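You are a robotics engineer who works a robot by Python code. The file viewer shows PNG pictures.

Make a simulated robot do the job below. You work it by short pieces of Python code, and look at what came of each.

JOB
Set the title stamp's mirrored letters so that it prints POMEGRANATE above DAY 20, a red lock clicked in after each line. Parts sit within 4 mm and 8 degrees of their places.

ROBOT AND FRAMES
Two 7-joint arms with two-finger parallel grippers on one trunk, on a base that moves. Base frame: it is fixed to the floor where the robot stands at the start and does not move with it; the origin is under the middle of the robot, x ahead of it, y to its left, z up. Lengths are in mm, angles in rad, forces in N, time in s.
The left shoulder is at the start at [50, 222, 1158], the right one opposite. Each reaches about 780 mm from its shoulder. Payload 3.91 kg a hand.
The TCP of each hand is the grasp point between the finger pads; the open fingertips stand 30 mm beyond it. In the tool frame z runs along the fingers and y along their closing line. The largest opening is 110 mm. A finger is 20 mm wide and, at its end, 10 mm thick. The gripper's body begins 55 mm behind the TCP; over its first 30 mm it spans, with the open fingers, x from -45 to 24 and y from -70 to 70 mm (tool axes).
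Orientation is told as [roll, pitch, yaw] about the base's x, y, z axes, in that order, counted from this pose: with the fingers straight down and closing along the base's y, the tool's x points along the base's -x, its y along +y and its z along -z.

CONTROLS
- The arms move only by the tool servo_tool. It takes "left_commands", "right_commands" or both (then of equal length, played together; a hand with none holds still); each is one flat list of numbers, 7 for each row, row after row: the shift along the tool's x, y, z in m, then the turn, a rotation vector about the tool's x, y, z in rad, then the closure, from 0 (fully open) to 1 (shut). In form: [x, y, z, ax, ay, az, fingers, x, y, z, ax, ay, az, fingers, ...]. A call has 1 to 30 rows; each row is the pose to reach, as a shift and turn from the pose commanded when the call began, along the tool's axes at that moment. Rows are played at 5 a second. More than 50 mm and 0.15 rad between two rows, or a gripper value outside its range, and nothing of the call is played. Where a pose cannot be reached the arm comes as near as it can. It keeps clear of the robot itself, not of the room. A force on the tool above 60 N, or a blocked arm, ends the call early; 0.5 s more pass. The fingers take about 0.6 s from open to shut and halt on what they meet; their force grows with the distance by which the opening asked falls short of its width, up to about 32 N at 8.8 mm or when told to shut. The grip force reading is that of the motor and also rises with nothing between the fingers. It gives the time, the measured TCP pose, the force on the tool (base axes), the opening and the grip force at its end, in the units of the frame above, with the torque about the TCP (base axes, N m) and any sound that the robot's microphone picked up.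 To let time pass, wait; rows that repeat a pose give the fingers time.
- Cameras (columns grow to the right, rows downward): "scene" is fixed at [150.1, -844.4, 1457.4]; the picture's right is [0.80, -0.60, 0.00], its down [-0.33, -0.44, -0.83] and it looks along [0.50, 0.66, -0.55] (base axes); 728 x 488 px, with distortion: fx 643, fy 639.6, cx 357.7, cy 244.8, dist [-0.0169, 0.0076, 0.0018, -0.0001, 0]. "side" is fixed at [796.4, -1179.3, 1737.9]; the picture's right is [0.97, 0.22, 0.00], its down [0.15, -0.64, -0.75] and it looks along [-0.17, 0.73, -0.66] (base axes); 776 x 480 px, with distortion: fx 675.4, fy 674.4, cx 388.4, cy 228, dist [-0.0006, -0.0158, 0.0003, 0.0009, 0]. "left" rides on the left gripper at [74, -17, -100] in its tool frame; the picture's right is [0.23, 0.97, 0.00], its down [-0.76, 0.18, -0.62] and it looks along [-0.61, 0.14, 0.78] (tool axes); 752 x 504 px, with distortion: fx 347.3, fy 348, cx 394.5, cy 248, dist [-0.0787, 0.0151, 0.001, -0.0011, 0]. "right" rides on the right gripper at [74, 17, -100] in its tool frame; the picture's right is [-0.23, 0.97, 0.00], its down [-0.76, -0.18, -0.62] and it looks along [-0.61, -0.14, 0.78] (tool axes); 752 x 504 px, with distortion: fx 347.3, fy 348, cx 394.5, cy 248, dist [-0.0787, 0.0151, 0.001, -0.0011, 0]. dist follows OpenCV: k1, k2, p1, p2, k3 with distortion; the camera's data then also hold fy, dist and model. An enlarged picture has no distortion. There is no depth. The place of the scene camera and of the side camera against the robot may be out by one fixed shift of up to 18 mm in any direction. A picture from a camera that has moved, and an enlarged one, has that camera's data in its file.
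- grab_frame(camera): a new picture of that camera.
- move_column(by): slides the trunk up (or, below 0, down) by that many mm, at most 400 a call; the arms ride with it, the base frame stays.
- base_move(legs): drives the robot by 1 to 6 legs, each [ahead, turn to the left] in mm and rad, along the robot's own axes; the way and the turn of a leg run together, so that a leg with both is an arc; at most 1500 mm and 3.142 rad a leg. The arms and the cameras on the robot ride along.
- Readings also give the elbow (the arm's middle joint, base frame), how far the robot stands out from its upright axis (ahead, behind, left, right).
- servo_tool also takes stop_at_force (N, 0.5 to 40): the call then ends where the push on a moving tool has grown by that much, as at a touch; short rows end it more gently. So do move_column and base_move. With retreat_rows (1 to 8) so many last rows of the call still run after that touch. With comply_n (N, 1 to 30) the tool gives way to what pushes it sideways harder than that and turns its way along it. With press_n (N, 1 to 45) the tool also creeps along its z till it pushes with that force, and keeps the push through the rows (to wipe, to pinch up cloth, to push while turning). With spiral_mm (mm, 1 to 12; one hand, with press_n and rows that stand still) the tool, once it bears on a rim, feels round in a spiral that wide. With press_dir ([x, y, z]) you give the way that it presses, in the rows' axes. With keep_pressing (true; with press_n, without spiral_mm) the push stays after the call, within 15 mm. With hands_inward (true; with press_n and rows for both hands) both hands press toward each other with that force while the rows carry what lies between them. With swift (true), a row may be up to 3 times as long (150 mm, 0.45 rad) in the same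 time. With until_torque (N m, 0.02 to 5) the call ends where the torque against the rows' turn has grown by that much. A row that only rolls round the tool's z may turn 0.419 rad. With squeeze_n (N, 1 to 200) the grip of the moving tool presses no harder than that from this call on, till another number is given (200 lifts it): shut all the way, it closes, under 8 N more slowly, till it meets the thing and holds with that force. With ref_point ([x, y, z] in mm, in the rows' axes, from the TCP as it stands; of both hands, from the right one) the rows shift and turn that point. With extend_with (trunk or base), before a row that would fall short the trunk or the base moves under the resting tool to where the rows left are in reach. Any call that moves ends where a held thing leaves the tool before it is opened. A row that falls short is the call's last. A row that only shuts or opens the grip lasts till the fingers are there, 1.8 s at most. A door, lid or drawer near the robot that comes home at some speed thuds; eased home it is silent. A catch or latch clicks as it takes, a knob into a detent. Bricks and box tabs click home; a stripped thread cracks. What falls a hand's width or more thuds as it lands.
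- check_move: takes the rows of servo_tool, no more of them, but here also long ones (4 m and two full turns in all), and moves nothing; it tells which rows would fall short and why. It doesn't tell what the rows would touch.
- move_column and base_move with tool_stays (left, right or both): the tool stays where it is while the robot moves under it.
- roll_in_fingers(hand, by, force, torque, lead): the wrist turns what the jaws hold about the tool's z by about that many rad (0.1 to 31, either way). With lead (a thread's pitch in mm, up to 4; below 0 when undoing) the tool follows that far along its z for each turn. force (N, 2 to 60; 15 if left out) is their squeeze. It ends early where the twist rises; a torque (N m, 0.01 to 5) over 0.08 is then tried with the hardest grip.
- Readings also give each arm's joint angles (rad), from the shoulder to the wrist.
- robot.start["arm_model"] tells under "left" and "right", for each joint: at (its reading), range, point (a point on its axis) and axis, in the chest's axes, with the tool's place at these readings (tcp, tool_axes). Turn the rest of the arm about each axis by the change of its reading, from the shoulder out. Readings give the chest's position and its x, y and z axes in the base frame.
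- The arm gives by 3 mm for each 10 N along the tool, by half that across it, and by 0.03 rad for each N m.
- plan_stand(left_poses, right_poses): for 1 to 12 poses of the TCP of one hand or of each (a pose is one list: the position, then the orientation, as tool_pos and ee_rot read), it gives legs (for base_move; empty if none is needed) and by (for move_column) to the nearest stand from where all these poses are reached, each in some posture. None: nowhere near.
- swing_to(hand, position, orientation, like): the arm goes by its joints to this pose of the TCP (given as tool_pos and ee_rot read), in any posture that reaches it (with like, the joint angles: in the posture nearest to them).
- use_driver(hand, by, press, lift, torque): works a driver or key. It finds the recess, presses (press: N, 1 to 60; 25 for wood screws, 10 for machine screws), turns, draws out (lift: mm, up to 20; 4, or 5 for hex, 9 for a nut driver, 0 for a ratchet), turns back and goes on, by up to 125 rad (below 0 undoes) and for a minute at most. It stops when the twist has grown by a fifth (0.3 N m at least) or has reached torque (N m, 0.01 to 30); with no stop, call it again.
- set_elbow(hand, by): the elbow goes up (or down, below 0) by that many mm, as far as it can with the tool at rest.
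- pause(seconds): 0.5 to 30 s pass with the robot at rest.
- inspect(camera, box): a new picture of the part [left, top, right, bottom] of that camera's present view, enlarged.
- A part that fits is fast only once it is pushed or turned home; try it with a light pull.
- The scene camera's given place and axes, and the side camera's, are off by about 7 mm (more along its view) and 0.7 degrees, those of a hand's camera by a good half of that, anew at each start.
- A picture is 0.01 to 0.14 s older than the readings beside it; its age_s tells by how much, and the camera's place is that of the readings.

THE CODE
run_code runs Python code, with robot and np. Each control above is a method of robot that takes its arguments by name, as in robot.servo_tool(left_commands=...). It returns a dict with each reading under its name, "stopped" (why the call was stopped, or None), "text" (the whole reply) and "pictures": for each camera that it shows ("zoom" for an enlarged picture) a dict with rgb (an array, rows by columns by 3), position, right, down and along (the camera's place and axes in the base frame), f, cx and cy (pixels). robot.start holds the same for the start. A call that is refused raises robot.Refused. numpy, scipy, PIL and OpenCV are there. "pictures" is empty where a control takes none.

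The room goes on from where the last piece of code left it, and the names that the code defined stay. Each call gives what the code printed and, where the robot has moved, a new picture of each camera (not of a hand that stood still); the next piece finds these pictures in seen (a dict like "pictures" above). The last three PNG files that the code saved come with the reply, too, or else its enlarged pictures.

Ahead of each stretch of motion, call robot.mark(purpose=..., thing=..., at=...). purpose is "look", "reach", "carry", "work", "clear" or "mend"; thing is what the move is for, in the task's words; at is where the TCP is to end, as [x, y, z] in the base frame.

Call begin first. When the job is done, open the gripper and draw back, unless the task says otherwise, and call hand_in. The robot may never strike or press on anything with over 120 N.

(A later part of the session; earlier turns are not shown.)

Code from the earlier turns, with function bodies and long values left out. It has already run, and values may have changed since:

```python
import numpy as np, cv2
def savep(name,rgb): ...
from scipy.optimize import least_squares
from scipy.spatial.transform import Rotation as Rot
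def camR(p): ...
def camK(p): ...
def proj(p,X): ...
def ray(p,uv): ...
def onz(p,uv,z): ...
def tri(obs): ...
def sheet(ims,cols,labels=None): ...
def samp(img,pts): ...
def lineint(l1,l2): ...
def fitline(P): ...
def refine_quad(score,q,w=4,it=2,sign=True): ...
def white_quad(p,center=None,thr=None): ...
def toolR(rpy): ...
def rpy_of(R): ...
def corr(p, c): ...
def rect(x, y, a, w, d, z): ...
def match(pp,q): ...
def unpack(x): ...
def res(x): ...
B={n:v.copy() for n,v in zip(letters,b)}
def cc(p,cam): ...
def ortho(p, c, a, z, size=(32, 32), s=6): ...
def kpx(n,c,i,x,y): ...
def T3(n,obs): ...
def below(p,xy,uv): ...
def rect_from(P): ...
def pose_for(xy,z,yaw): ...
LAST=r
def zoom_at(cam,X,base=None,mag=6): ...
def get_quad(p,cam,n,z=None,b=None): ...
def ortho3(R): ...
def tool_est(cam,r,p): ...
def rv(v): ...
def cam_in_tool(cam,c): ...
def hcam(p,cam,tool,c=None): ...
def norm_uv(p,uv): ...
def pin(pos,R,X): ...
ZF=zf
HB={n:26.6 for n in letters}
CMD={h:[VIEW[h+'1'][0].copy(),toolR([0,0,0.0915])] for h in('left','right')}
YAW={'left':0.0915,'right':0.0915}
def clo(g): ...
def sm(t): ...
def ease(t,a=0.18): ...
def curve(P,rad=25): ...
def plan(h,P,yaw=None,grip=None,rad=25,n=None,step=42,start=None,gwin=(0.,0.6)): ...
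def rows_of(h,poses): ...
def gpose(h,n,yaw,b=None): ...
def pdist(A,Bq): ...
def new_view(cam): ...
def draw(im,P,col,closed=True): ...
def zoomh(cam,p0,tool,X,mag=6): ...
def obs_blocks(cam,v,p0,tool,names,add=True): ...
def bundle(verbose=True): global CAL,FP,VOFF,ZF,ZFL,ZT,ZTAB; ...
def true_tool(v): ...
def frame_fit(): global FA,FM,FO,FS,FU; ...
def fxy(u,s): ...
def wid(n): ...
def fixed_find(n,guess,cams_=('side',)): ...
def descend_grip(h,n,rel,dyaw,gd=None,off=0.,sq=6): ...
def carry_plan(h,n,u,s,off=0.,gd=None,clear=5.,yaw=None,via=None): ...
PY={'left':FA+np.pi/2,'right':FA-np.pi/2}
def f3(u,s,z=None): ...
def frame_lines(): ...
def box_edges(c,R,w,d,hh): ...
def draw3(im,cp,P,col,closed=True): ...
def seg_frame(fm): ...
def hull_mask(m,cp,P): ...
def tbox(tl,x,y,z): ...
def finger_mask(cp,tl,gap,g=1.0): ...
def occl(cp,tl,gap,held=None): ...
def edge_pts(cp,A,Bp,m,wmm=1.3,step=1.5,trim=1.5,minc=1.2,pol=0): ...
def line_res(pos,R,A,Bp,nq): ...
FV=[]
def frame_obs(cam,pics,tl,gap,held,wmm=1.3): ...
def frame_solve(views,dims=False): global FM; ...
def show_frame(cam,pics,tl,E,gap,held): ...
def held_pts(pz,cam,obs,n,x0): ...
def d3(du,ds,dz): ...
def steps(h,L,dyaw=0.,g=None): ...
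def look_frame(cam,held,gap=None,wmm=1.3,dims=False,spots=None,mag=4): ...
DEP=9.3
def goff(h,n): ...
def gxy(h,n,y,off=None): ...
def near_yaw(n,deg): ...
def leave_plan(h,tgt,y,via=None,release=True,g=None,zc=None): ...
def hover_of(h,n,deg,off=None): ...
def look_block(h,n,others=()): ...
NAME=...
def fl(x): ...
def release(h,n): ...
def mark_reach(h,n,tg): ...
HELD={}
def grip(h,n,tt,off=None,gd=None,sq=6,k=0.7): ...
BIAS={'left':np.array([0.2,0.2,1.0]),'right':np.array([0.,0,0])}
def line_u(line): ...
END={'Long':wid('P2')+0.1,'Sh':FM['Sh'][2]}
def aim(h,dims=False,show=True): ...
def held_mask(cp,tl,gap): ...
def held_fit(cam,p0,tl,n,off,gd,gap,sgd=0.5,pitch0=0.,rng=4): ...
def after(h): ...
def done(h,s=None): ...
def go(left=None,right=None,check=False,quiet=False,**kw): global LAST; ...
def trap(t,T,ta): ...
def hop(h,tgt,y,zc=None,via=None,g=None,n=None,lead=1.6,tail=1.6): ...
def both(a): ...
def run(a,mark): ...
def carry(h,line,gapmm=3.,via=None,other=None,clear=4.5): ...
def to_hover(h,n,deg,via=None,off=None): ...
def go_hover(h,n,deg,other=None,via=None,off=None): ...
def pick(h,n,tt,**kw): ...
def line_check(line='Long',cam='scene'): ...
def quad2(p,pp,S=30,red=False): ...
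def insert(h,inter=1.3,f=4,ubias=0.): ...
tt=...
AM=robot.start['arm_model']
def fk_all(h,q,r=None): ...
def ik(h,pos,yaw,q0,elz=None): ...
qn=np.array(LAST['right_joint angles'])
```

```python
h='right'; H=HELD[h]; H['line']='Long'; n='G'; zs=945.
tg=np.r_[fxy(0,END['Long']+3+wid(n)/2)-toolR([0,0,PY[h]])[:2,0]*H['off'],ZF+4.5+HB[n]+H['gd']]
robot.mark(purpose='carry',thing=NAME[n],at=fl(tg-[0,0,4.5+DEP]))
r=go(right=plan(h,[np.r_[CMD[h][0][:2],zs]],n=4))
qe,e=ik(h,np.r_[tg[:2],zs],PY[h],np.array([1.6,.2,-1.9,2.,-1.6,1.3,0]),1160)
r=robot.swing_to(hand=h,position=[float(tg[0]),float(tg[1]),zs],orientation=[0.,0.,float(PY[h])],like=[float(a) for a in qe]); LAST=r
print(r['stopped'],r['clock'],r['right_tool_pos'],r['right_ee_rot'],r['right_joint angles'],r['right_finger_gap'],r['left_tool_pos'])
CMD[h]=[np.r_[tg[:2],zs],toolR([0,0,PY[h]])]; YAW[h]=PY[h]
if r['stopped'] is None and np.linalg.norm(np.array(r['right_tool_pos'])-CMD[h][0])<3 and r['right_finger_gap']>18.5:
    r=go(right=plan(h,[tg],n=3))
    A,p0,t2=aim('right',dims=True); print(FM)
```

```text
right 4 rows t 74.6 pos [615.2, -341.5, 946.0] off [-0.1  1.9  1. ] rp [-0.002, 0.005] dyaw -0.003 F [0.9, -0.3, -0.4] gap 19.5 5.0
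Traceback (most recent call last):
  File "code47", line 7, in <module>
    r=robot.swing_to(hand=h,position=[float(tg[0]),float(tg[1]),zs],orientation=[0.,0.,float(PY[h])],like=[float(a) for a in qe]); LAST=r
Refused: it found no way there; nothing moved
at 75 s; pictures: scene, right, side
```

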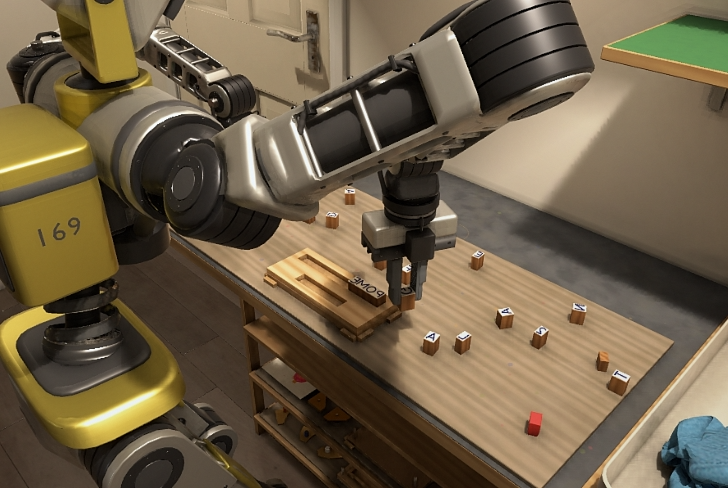

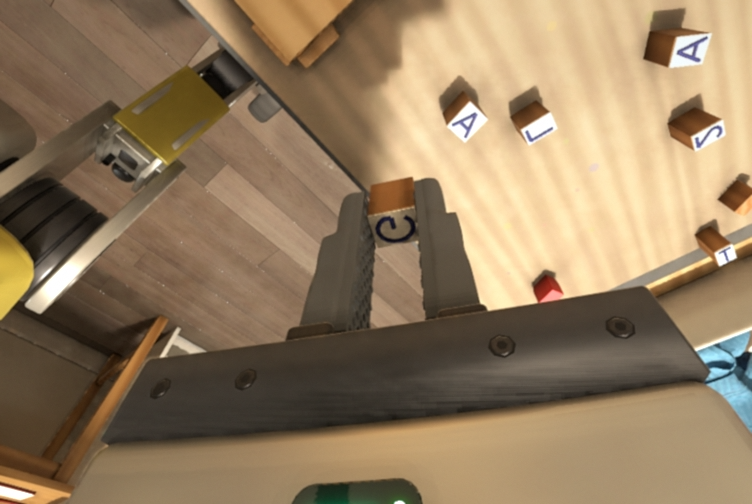

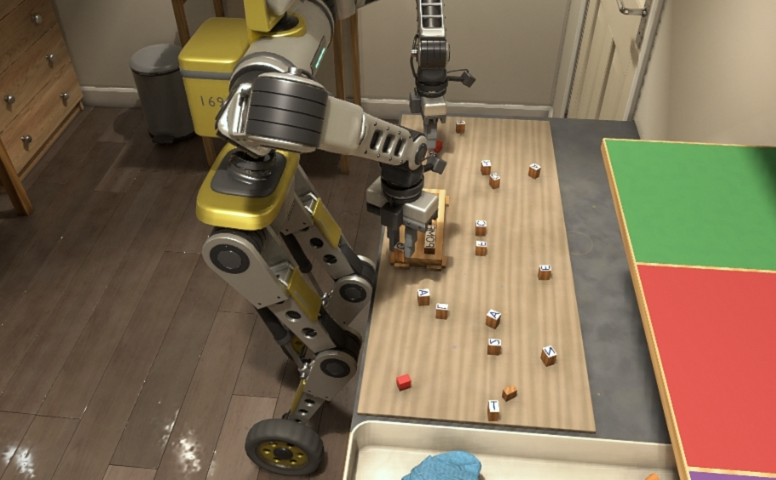

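```python
ok=False
for (s_,zs,elz) in [(0,945,1090),(0,985,1120),(-60,985,1120),(0,1030,1150),(-100,1030,1150),(-150,985,1100),(-150,1050,1150)]:
    pos=np.r_[tg[:2]+s_*FS,zs]
    qe,e=ik(h,pos,PY[h],np.array([1.6,.2,-1.7,2.,-1.6,1.3,0]),elz)
    try:
        r=robot.swing_to(hand=h,position=fl(pos),orientation=[0.,0.,float(PY[h])],like=[float(a) for a in qe]); ok=True; print('ok',s_,zs,elz,qe); break
    except robot.Refused as ex: print(s_,zs,elz,ex)
if ok:
    LAST=r; CMD[h]=[pos.copy(),toolR([0,0,PY[h]])]; YAW[h]=PY[h]
    print(r['stopped'],r['clock'],r['right_tool_pos'],r['right_ee_rot'],r['right_joint angles'],r['right_finger_gap'],r['left_tool_pos'])
```

```text
0 945 1090 it found no way there; nothing moved
0 985 1120 it found no way there; nothing moved
-60 985 1120 it found no way there; nothing moved
0 1030 1150 it found no way there; nothing moved
-100 1030 1150 it found no way there; nothing moved
-150 985 1100 it found no way there; nothing moved
-150 1050 1150 it found no way there; nothing moved
at 75 s; pictures: scene, side
```

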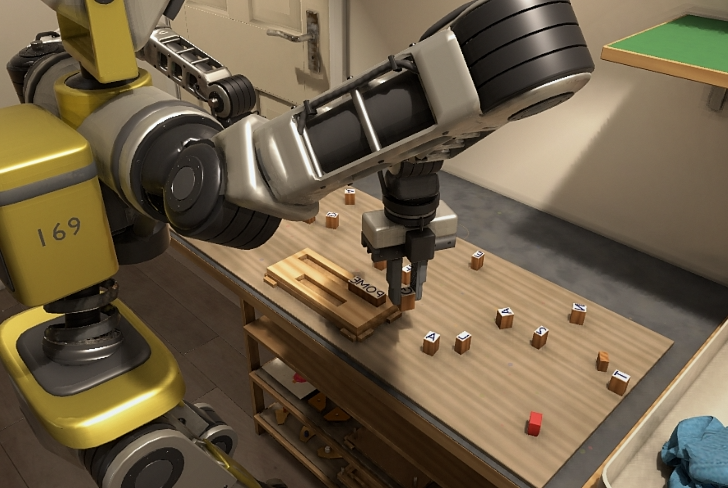

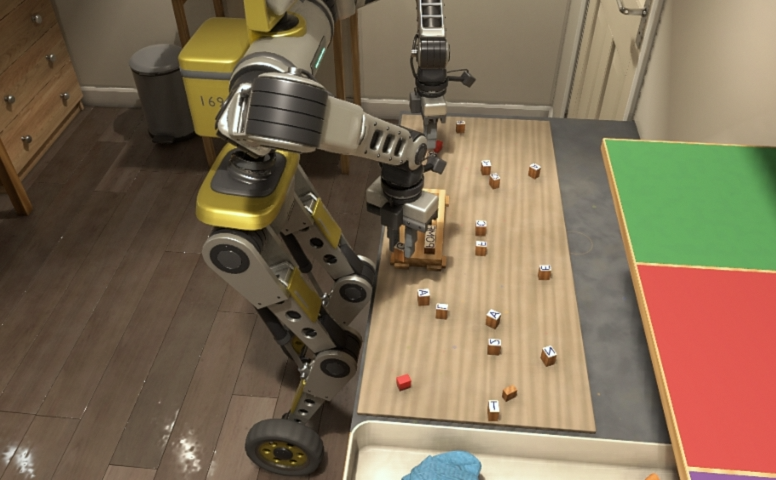

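```python
print(LAST['right_joint angles'],LAST['right_elbow'],LAST['chest position'])
ok=False
for (pos,elz) in [(np.r_[tg[:2],945],None),(np.r_[tg[:2],1000],None),(np.array([680.,-400,980]),1100),(np.array([660.,-480,970]),1080),(np.array([700.,-300,1000]),1120)]:
    kw={}
    if elz: 
        qe,e=ik(h,pos,PY[h],np.array([1.2,.8,-1.3,2.,-1.6,1.5,0]),elz); kw['like']=[float(a) for a in qe]; print(qe,e)
    try:
        r=robot.swing_to(hand=h,position=fl(pos),orientation=[0.,0.,float(PY[h])],**kw); ok=True; print('ok',pos,elz); break
    except robot.Refused as ex: print(pos,elz,ex)
if ok:
    LAST=r; CMD[h]=[pos.copy(),toolR([0,0,PY[h]])]; YAW[h]=PY[h]
    print(r['stopped'],r['clock'],r['right_tool_pos'],r['right_ee_rot'],r['right_joint angles'],r['right_finger_gap'],r['left_tool_pos'])
```

```text
[-0.599, 2.304, 0.361, 2.423, -1.4, 0.899, -0.024] [521.1, -555.1, 1314.7] [303.6, -132.8, 1153.7]
[ 641.11 -174.75  945.  ] None it found no way there; nothing moved
[ 641.11 -174.75 1000.  ] None it found no way there; nothing moved
[ 0.97  1.23 -0.82  2.16 -1.64  1.82 -0.76] 2.2015134777797448e-05
ok [ 680. -400.  980.] 1100
None 78.5 [680.0, -399.7, 980.3] [-0.005, 0.0, -1.442] [0.925, 1.211, -0.773, 2.157, -1.649, 1.841, -0.761] 19.5 [592.5, 69.3, 894.9]
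at 78 s; pictures: scene, right, side
```

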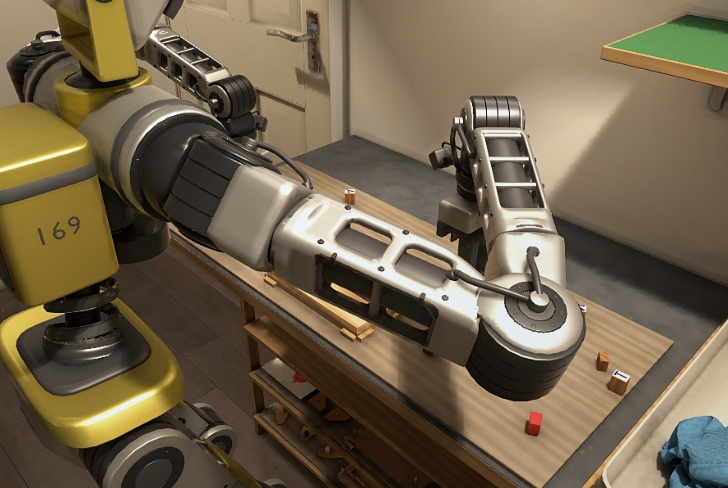

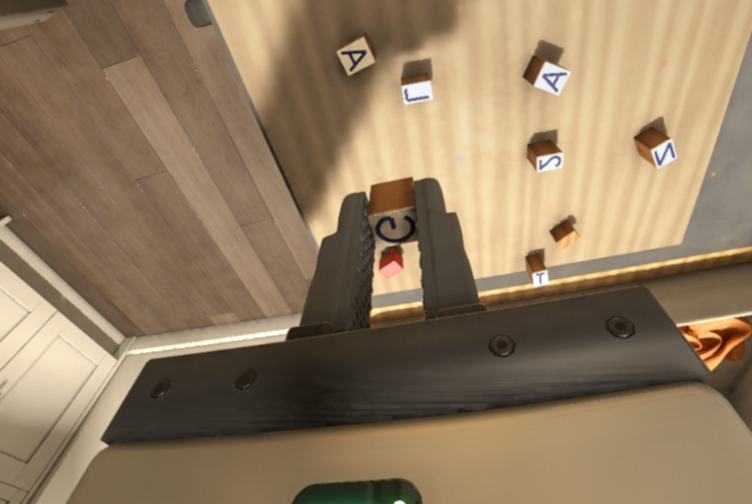

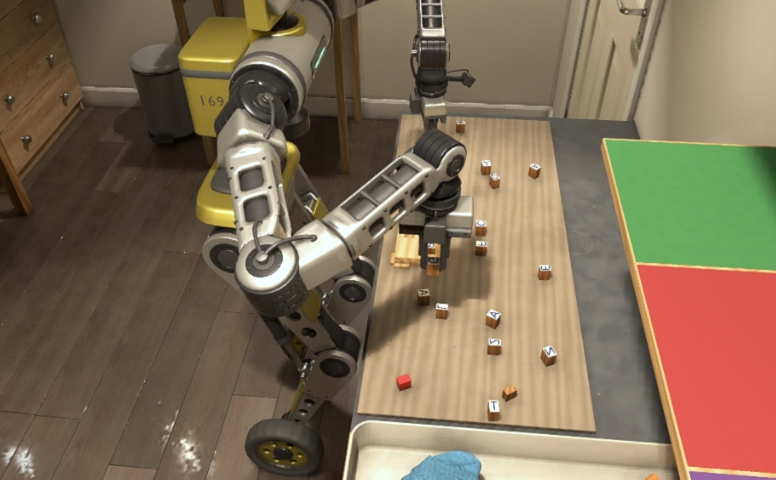

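```python
BIAS['right']=np.zeros(3)
def glide(h,tgt,y,zc,n=None):
    c0=CMD[h][0]
    return plan(h,[np.r_[tgt[:2],zc],tgt],y,None,rad=22,n=n)
robot.mark(purpose='carry',thing=NAME['G'],at=fl(tg-[0,0,4.5+DEP]))
pl=glide('right',tg,PY['right'],tg[2]+36,n=10)
rc=go(right=pl,check=True)
if 'every row' in rc['text']:
    r=go(right=pl); print(r['right_joint angles'],r['right_elbow'])
    A,p0,t2=aim('right',dims=True); print(FM)
```

```text
right 10 rows t 80.9 pos [642.1, -174.4, 878.7] off [ 1.   0.4 -0.1] rp [-0.004, -0.002] dyaw -0.001 F [-0.3, 0.1, -0.1] gap 19.5 5.2
[1.103, 0.532, -1.391, 2.077, -1.953, 1.705, -0.126] [625.2, -461.7, 1036.4]
G held [-1.99 15.39] [-1.1  -0.05] | u 0.26 gap 2.67 z 4.01 dyaw 0.03 | voff [-0.1  -0.01 -0.31] [ 0.41 -0.36  1.53] act-cmd [ 0.36  0.31 -0.35] {'T1': 28, 'Long0': 43, 'Long1': 21, 'Sh1': 58, 'T0': 46, 'Sh0': 45}
{'T': array([-66.3 ,  24.06, -13.21, 202.57]), 'Long': array([-10.47,  10.47,  -0.  , 189.09]), 'Sh': array([-52.7 , -31.68,  43.5 , 146.03])}
at 81 s; pictures: scene, right, side, a.png
```

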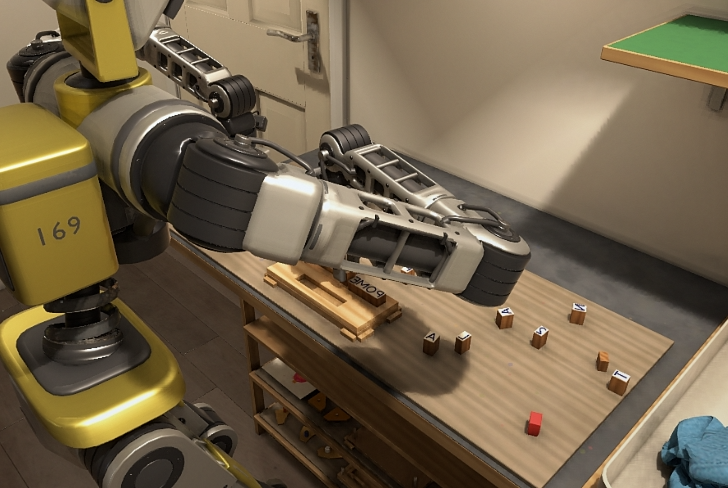

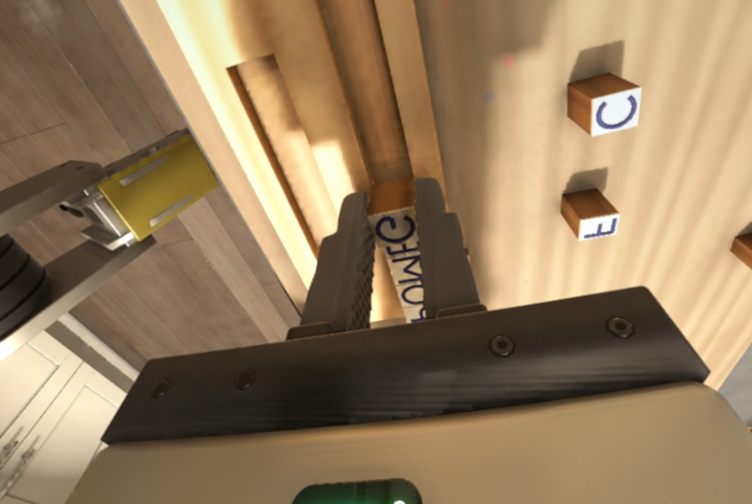

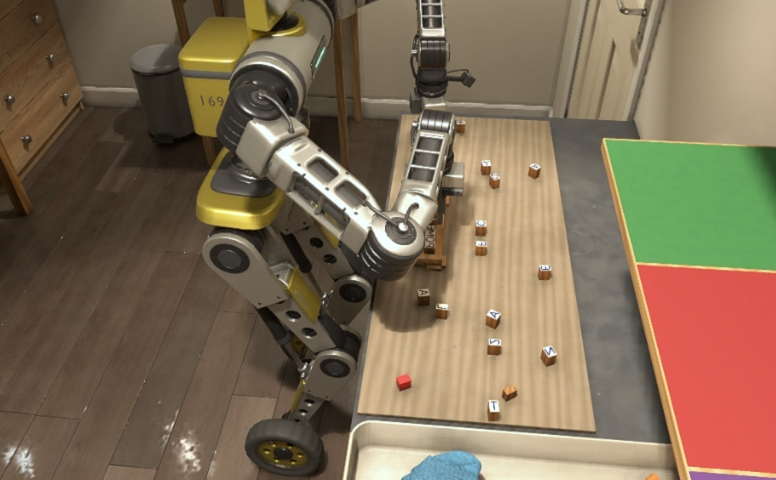

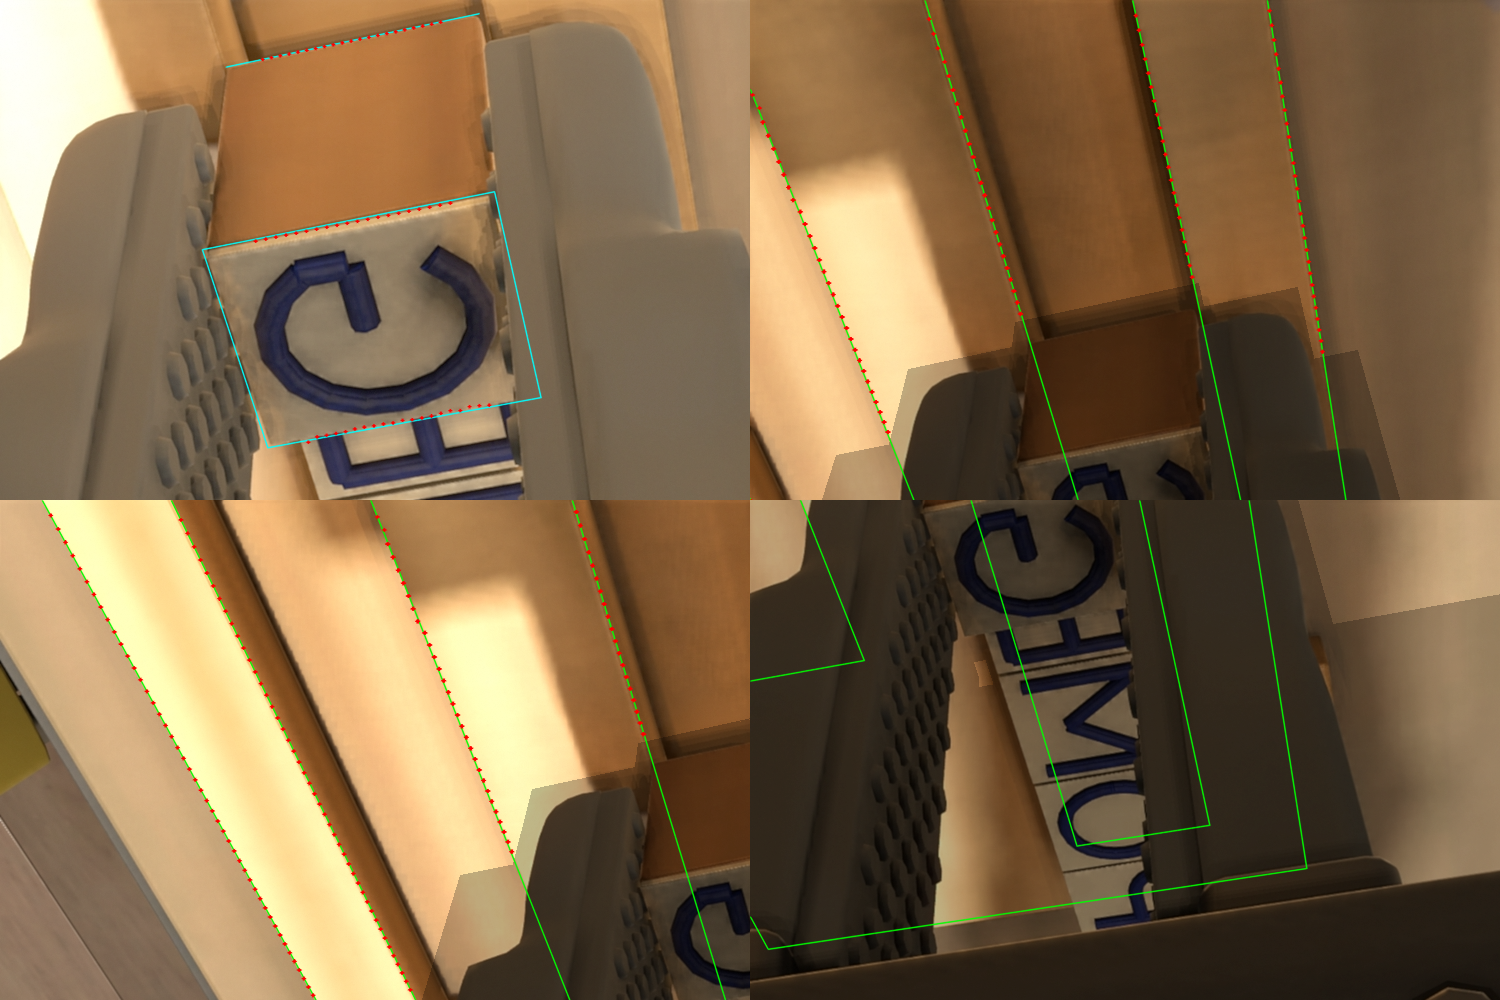

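```python
def look_frame(cam,held,gap=None,wmm=1.3,dims=False,spots=None,mag=4):
    v,p0,tool=new_view(cam); gap=LAST[cam+'_finger_gap'] if gap is None else gap
    c=tool[0][:2]-FO; u,s=c@FU,c@FS; sg=-1 if (tool[1][:2,0]@FS)<0 else 1
    other=-42 if u>-20 else 0
    if spots is None:
        spots=[f3(u+3,s+sg*12),f3(other,s+sg*12)]
        cp=hcam(p0,cam,tool); m=occl(cp,tool,gap,held); cand=[]
        for a in('Sh','Long','T'):
            for e in(2,3):
                X=np.array([f3(uu,FM[a][e]) for uu in np.linspace(FM[a][0],FM[a][1],7)]); uv=proj(cp,X)
                vis=[i for i,q in enumerate(uv) if 12<q[0]<740 and 12<q[1]<400 and not m[int(q[1]),int(q[0])] and (X[i]-cp['position'])@cp['along']>60]
                if len(vis)>=3: cand.append((abs(FM[a][e]-s-sg*30),X[vis].mean(0)))
        cand.sort(key=lambda c_:c_[0]); spots.append(cand[0][1] if cand else f3(u,s-sg*60))
    pics=[zoomh(cam,p0,tool,X,mag=mag) for X in spots]
    E=frame_obs(cam,pics,tool,gap,held,wmm+.5); t2,o=frame_solve([(cam,tool,E)])
    E=frame_obs(cam,pics,t2,gap,held,0.7)
    if dims: FV.append((cam,tool,E)); t2,o=frame_solve(FV[:2]+FV[2:][-4:] if False else FV,True)
    else: t2,o=frame_solve([(cam,tool,E)])
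    return p0,tool,t2,o,pics,E
FV.pop()
A,p0,t2=aim('right',dims=True); print(FM)
r=insert('right',inter=1.2); s,zf_=after('right')
```

```text
G held [-1.99 15.39] [-1.1  -0.05] | u 0.28 gap 2.47 z 4.02 dyaw 0.05 | voff [-0.05 -0.22 -0.3 ] [0.69 0.   1.83] act-cmd [ 0.41  0.11 -0.34] {'T1': 28, 'Long0': 69, 'Long1': 22, 'Sh1': 78, 'T0': 78, 'Sh0': 61, 'Sh3': 13}
{'T': array([-66.3 ,  24.06, -13.21, 202.57]), 'Long': array([-10.48,  10.48,  -0.  , 189.09]), 'Sh': array([-52.7 , -31.68,  43.5 , 146.08])}
right 11 rows t 83.2 pos [641.5, -178.1, 867.0] off [0.2 0.3 1. ] rp [-0.002, 0.0] dyaw -0.001 F [0.2, -0.4, -0.2] gap 19.5 5.7
after: held [-2.07 15.49] top u -0.03 gap -0.29  foot z -7.81 mean F [-0.15, 0.17, 0.27]
at 83 s; pictures: scene, right, side, a.png, b.png
```

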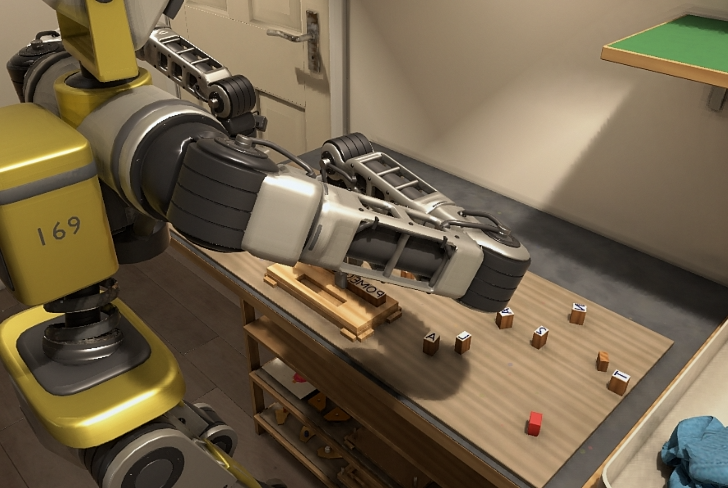

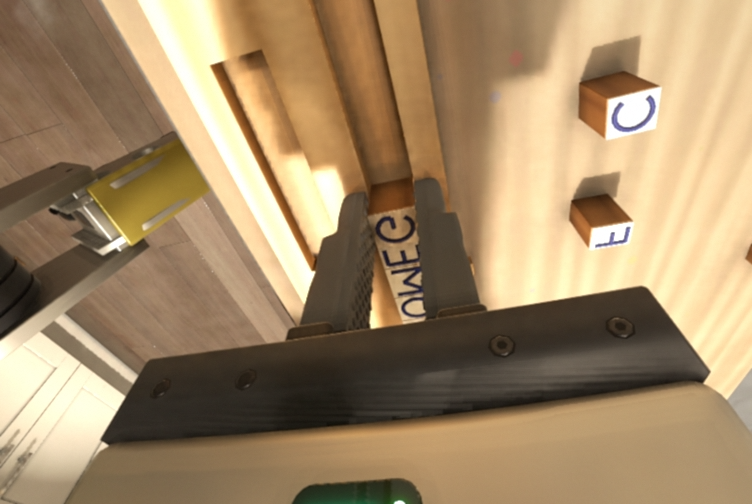

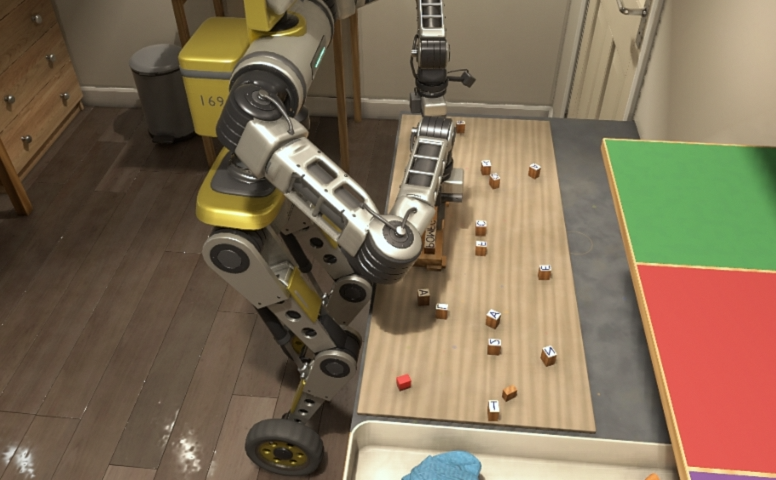

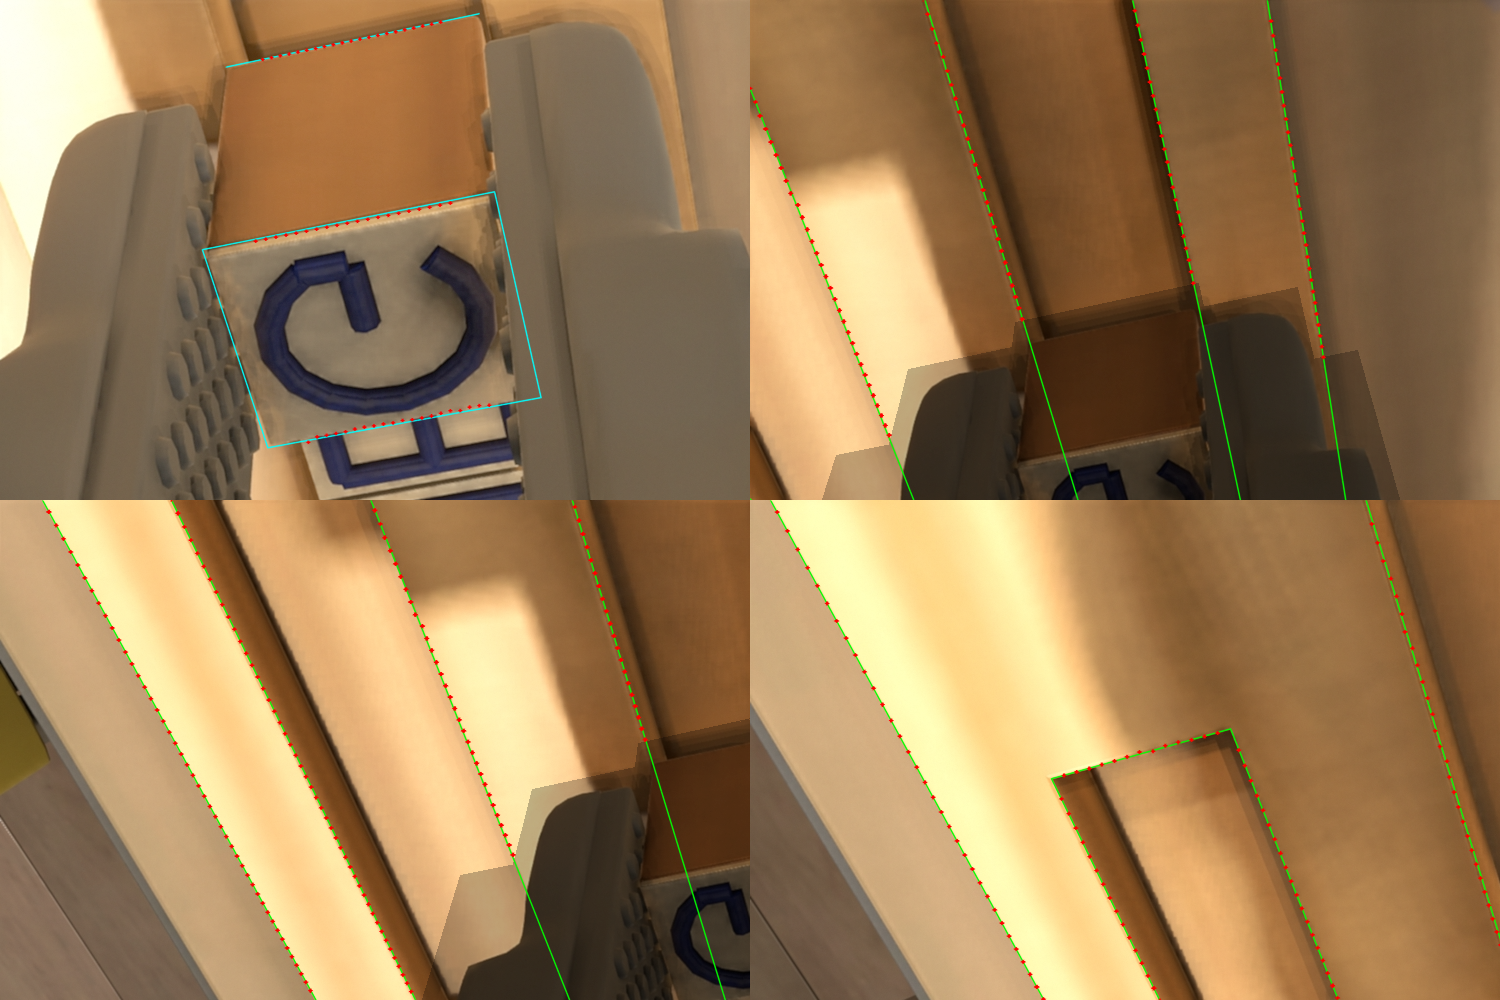

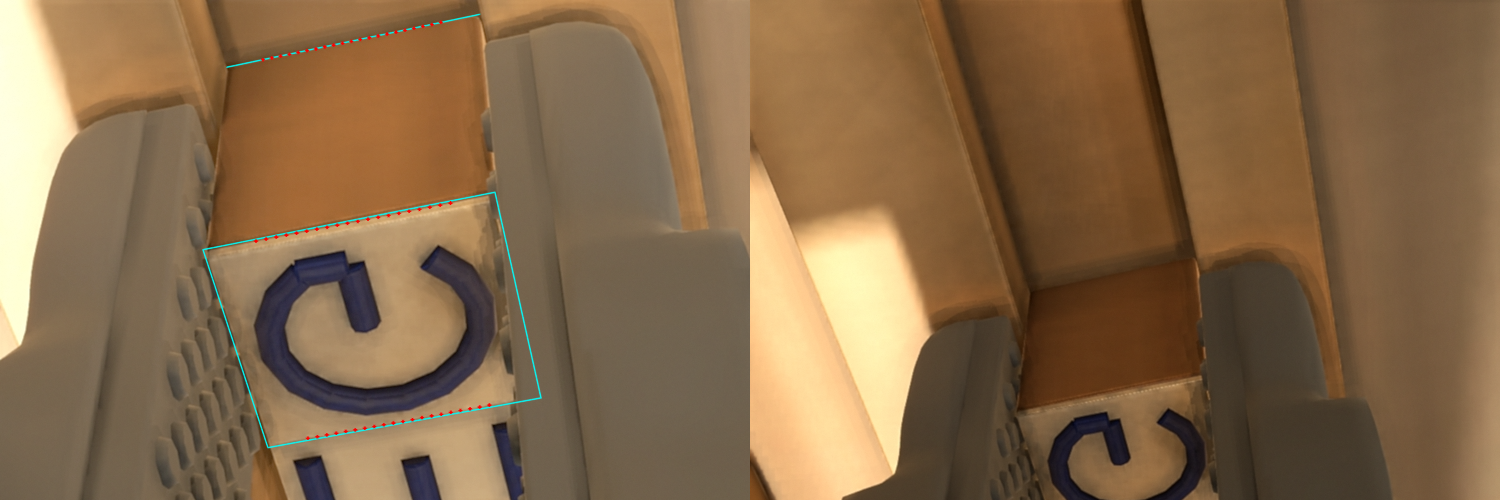

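```python
r=go(right=steps('right',[(0,-0.7,-0.8),(0,-1.4,-0.9),(0,-2.0,-0.9),(0,-2.0,-0.9)]),stop_at_force=3)
s,zf_=after('right')
```

```text
right 4 rows t 84.2 pos [641.6, -178.9, 865.7] off [0.  1.5 0.6] rp [0.0, 0.002] dyaw 0.000 F [0.0, 3.0, 0.5] gap 19.5 5.5
after: held [-2.11 15.54] top u 0.00 gap -1.31  foot z -8.86 mean F None
at 84 s; pictures: scene, side, b.png
```

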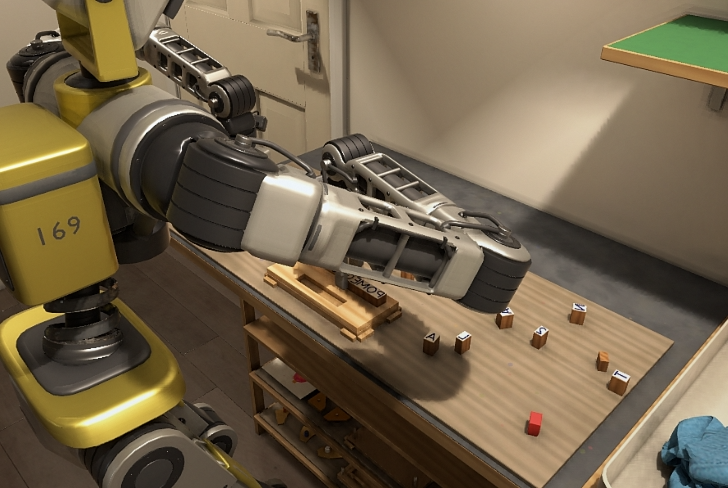

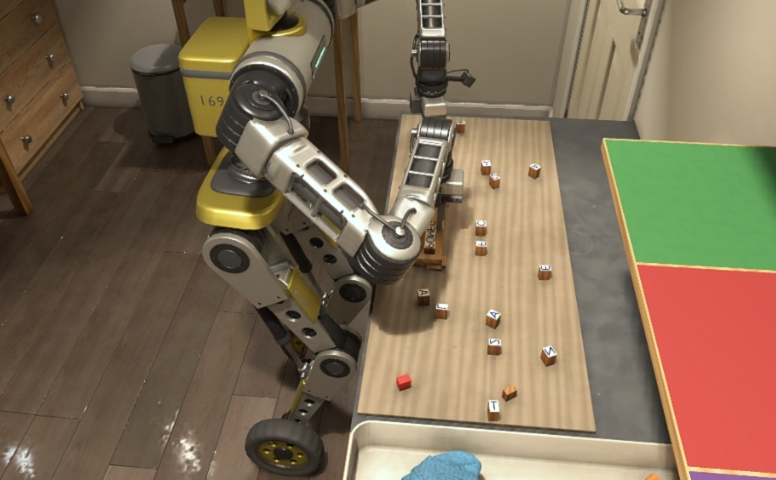

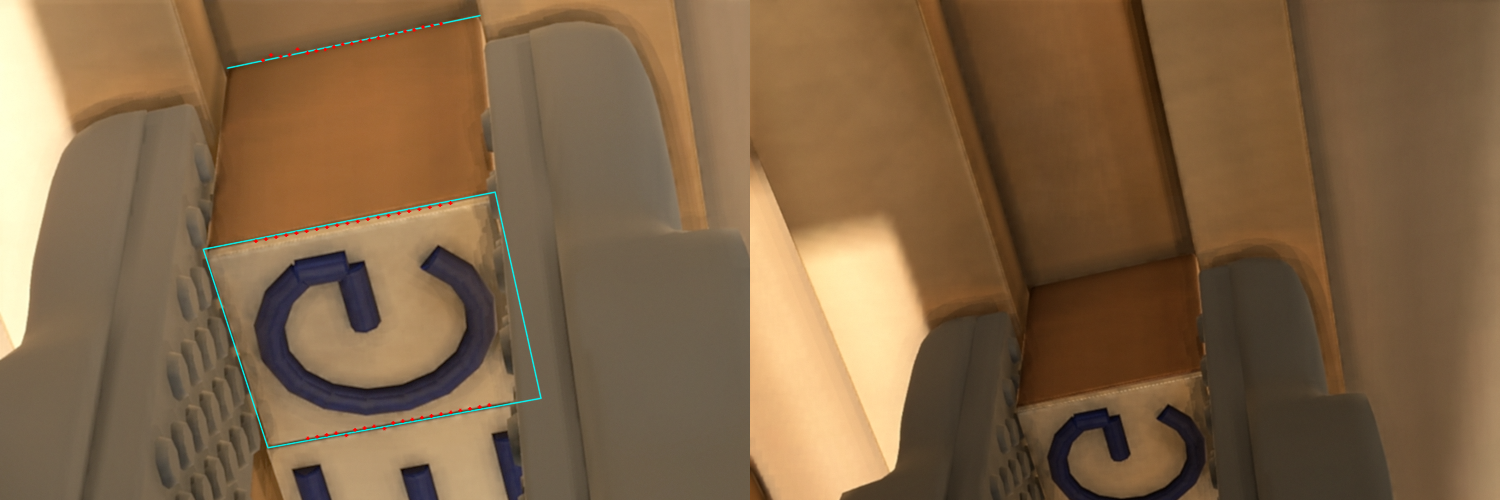

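```python
done('right')
r=go_hover('right','N',-147.2)
if r:
    print(r['right_joint angles'],r['right_elbow'])
    tt=look_block('left','R',[])
    p,im=line_check(); savep('s.png',im)
```

```text
right 12 rows t 87.7 pos [890.3, -442.2, 895.4] off [ 1.9 -1.3 -0.4] rp [0.002, 0.004] dyaw 0.004 F [-0.1, 0.8, 0.4] gap 29.5 0.1
[1.236, 0.744, -1.168, 1.033, -1.868, 1.587, -0.248] [610.9, -515.4, 1085.6]
R in tool [ 5.27 -0.68 59.8 ] actual-cmd [-1.76 -1.11  0.14] voff [-0.47 -0.09  0.18] ZT 835.74
at 88 s; pictures: scene, right, side, a.png, s.png
```

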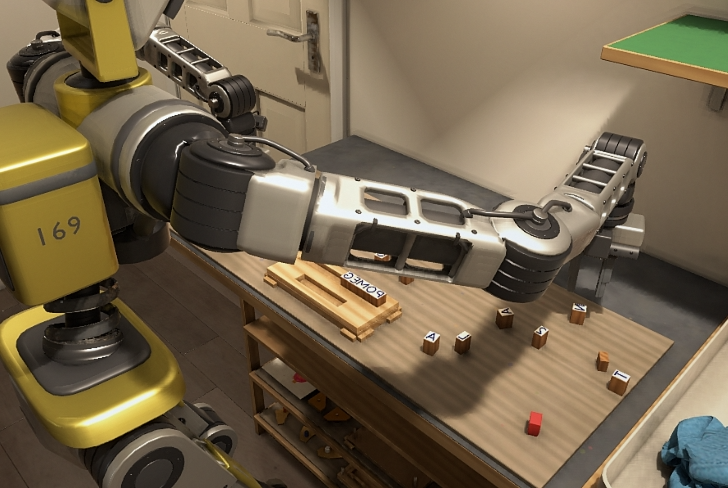

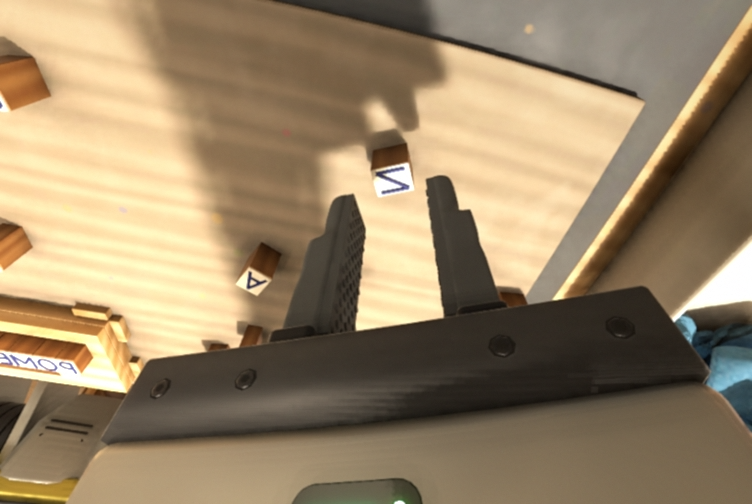

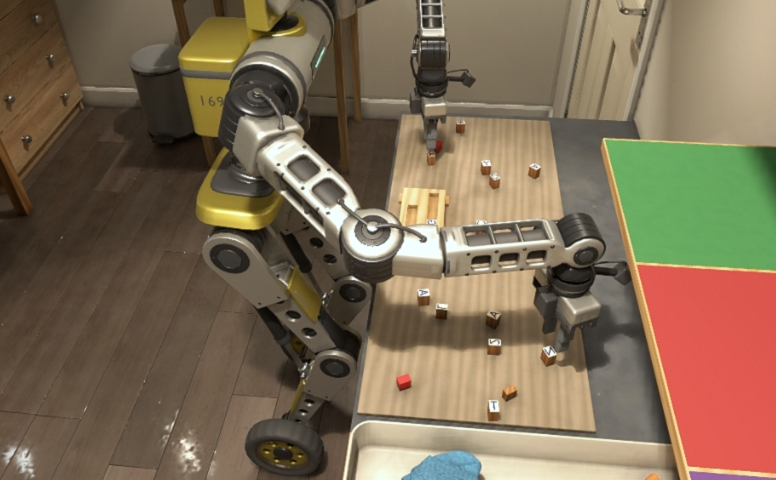

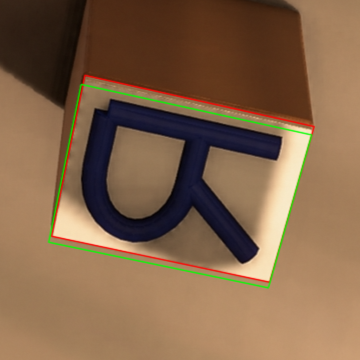

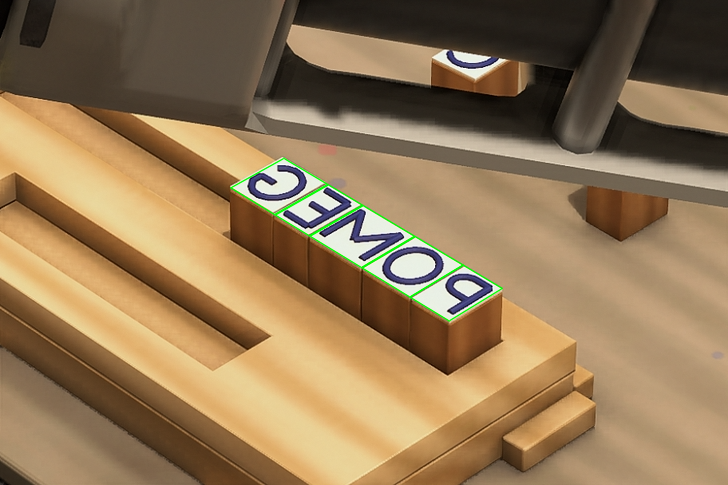

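```python
def insert(h,inter=1.6,f=3.5,ubias=0.):
    H=HELD[h]; A=H['aim']; du=-A['u']+ubias; z0=A['z']; g=A['gap']; dy=-A['dyaw']*0.7
    s1=-(g-1.8); zb=-z0-DEP+(0.9 if h=='left' else 0.3)
    L=[(du,s1*.6,-z0+2.4),(du,s1,-z0+1.0),(du,s1,-z0-0.3),(du,s1,-z0-1.7),(du,s1,-z0-4.5),(du,s1,zb+.8),(du,-g+0.4,zb)]
    k=int(np.ceil((inter+.4)/0.8)); L+=[(du,-g+0.4-(inter+.4)*(i+1)/k,zb) for i in range(k)]; L+=[L[-1]]*2
    return go(**{h:steps(h,L,dy)},stop_at_force=f)
def sane(A): return abs(A['u'])<2.5 and 1.5<A['gap']<6 and 2.5<A['z']<7.5 and abs(A['dyaw'])<0.02
def set_letter(h,n,tt,line,ubias=0.,inter=None,off=None,dims=False,gd=None):
    mark_reach(h,n,B[n])
    if not pick(h,n,tt,off=off,gd=gd): return False
    if carry(h,line) is None: return False
    A,p0,t2=aim(h,dims=dims)
    if not sane(A): print('not sane'); return False
    insert(h,inter=inter or (1.7 if h=='left' else 2.6),ubias=ubias); s,z=after(h); return z<-7
ok=set_letter('left','R',tt,'Long',ubias=0.1)
```

```text
left 6 rows t 90.4 pos [593.5, 72.0, 852.5] off [-0.8  0.1  0.9] rp [-0.001, 0.003] dyaw 0.002 F [-0.2, -0.8, -0.6] gap 19.4 6.8
held: planned 3.15 17.14 seen [ 2.69 16.9 ] [-0.23  0.32]
left 18 rows t 94.5 pos [637.8, -158.1, 879.0] off [-1.2  0.2 -1.3] rp [-0.002, -0.002] dyaw 0.002 F [0.0, 0.9, -0.9] gap 19.4 6.7
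R held [ 2.6  16.91] [-0.02  0.06] | u -1.23 gap 3.93 z 3.32 dyaw 0.23 | voff [0.45 0.76 0.47] [ 0.57 -0.97  1.64] act-cmd [-1.38  0.84 -0.99] {'T1': 28, 'Sh0': 66, 'Sh1': 82, 'T0': 82, 'Sh2': 12}
left 12 rows t 97.3 pos [640.0, -164.5, 869.7] off [0. 0. 0.] rp [0.001, -0.008] dyaw 0.000 F [-0.2, 0.1, 0.4] gap 19.4 6.6
STOP stopped in row 12 (left hand): the force on the tool changed by as much as was asked; the commanded pose now lies on the row's line, as far along as the tool got ["stopped in row 12 (left hand): the force on the tool changed by as much as was asked; the commanded pose now lies on the row's line, as far along as the tool got"]
after: held [ 2.47 16.98] top u -0.02 gap -0.93  foot z -7.88 mean F [-2.52, 2.64, 0.85]
at 97 s; pictures: scene, left, side, g.png, a.png, b.png
```

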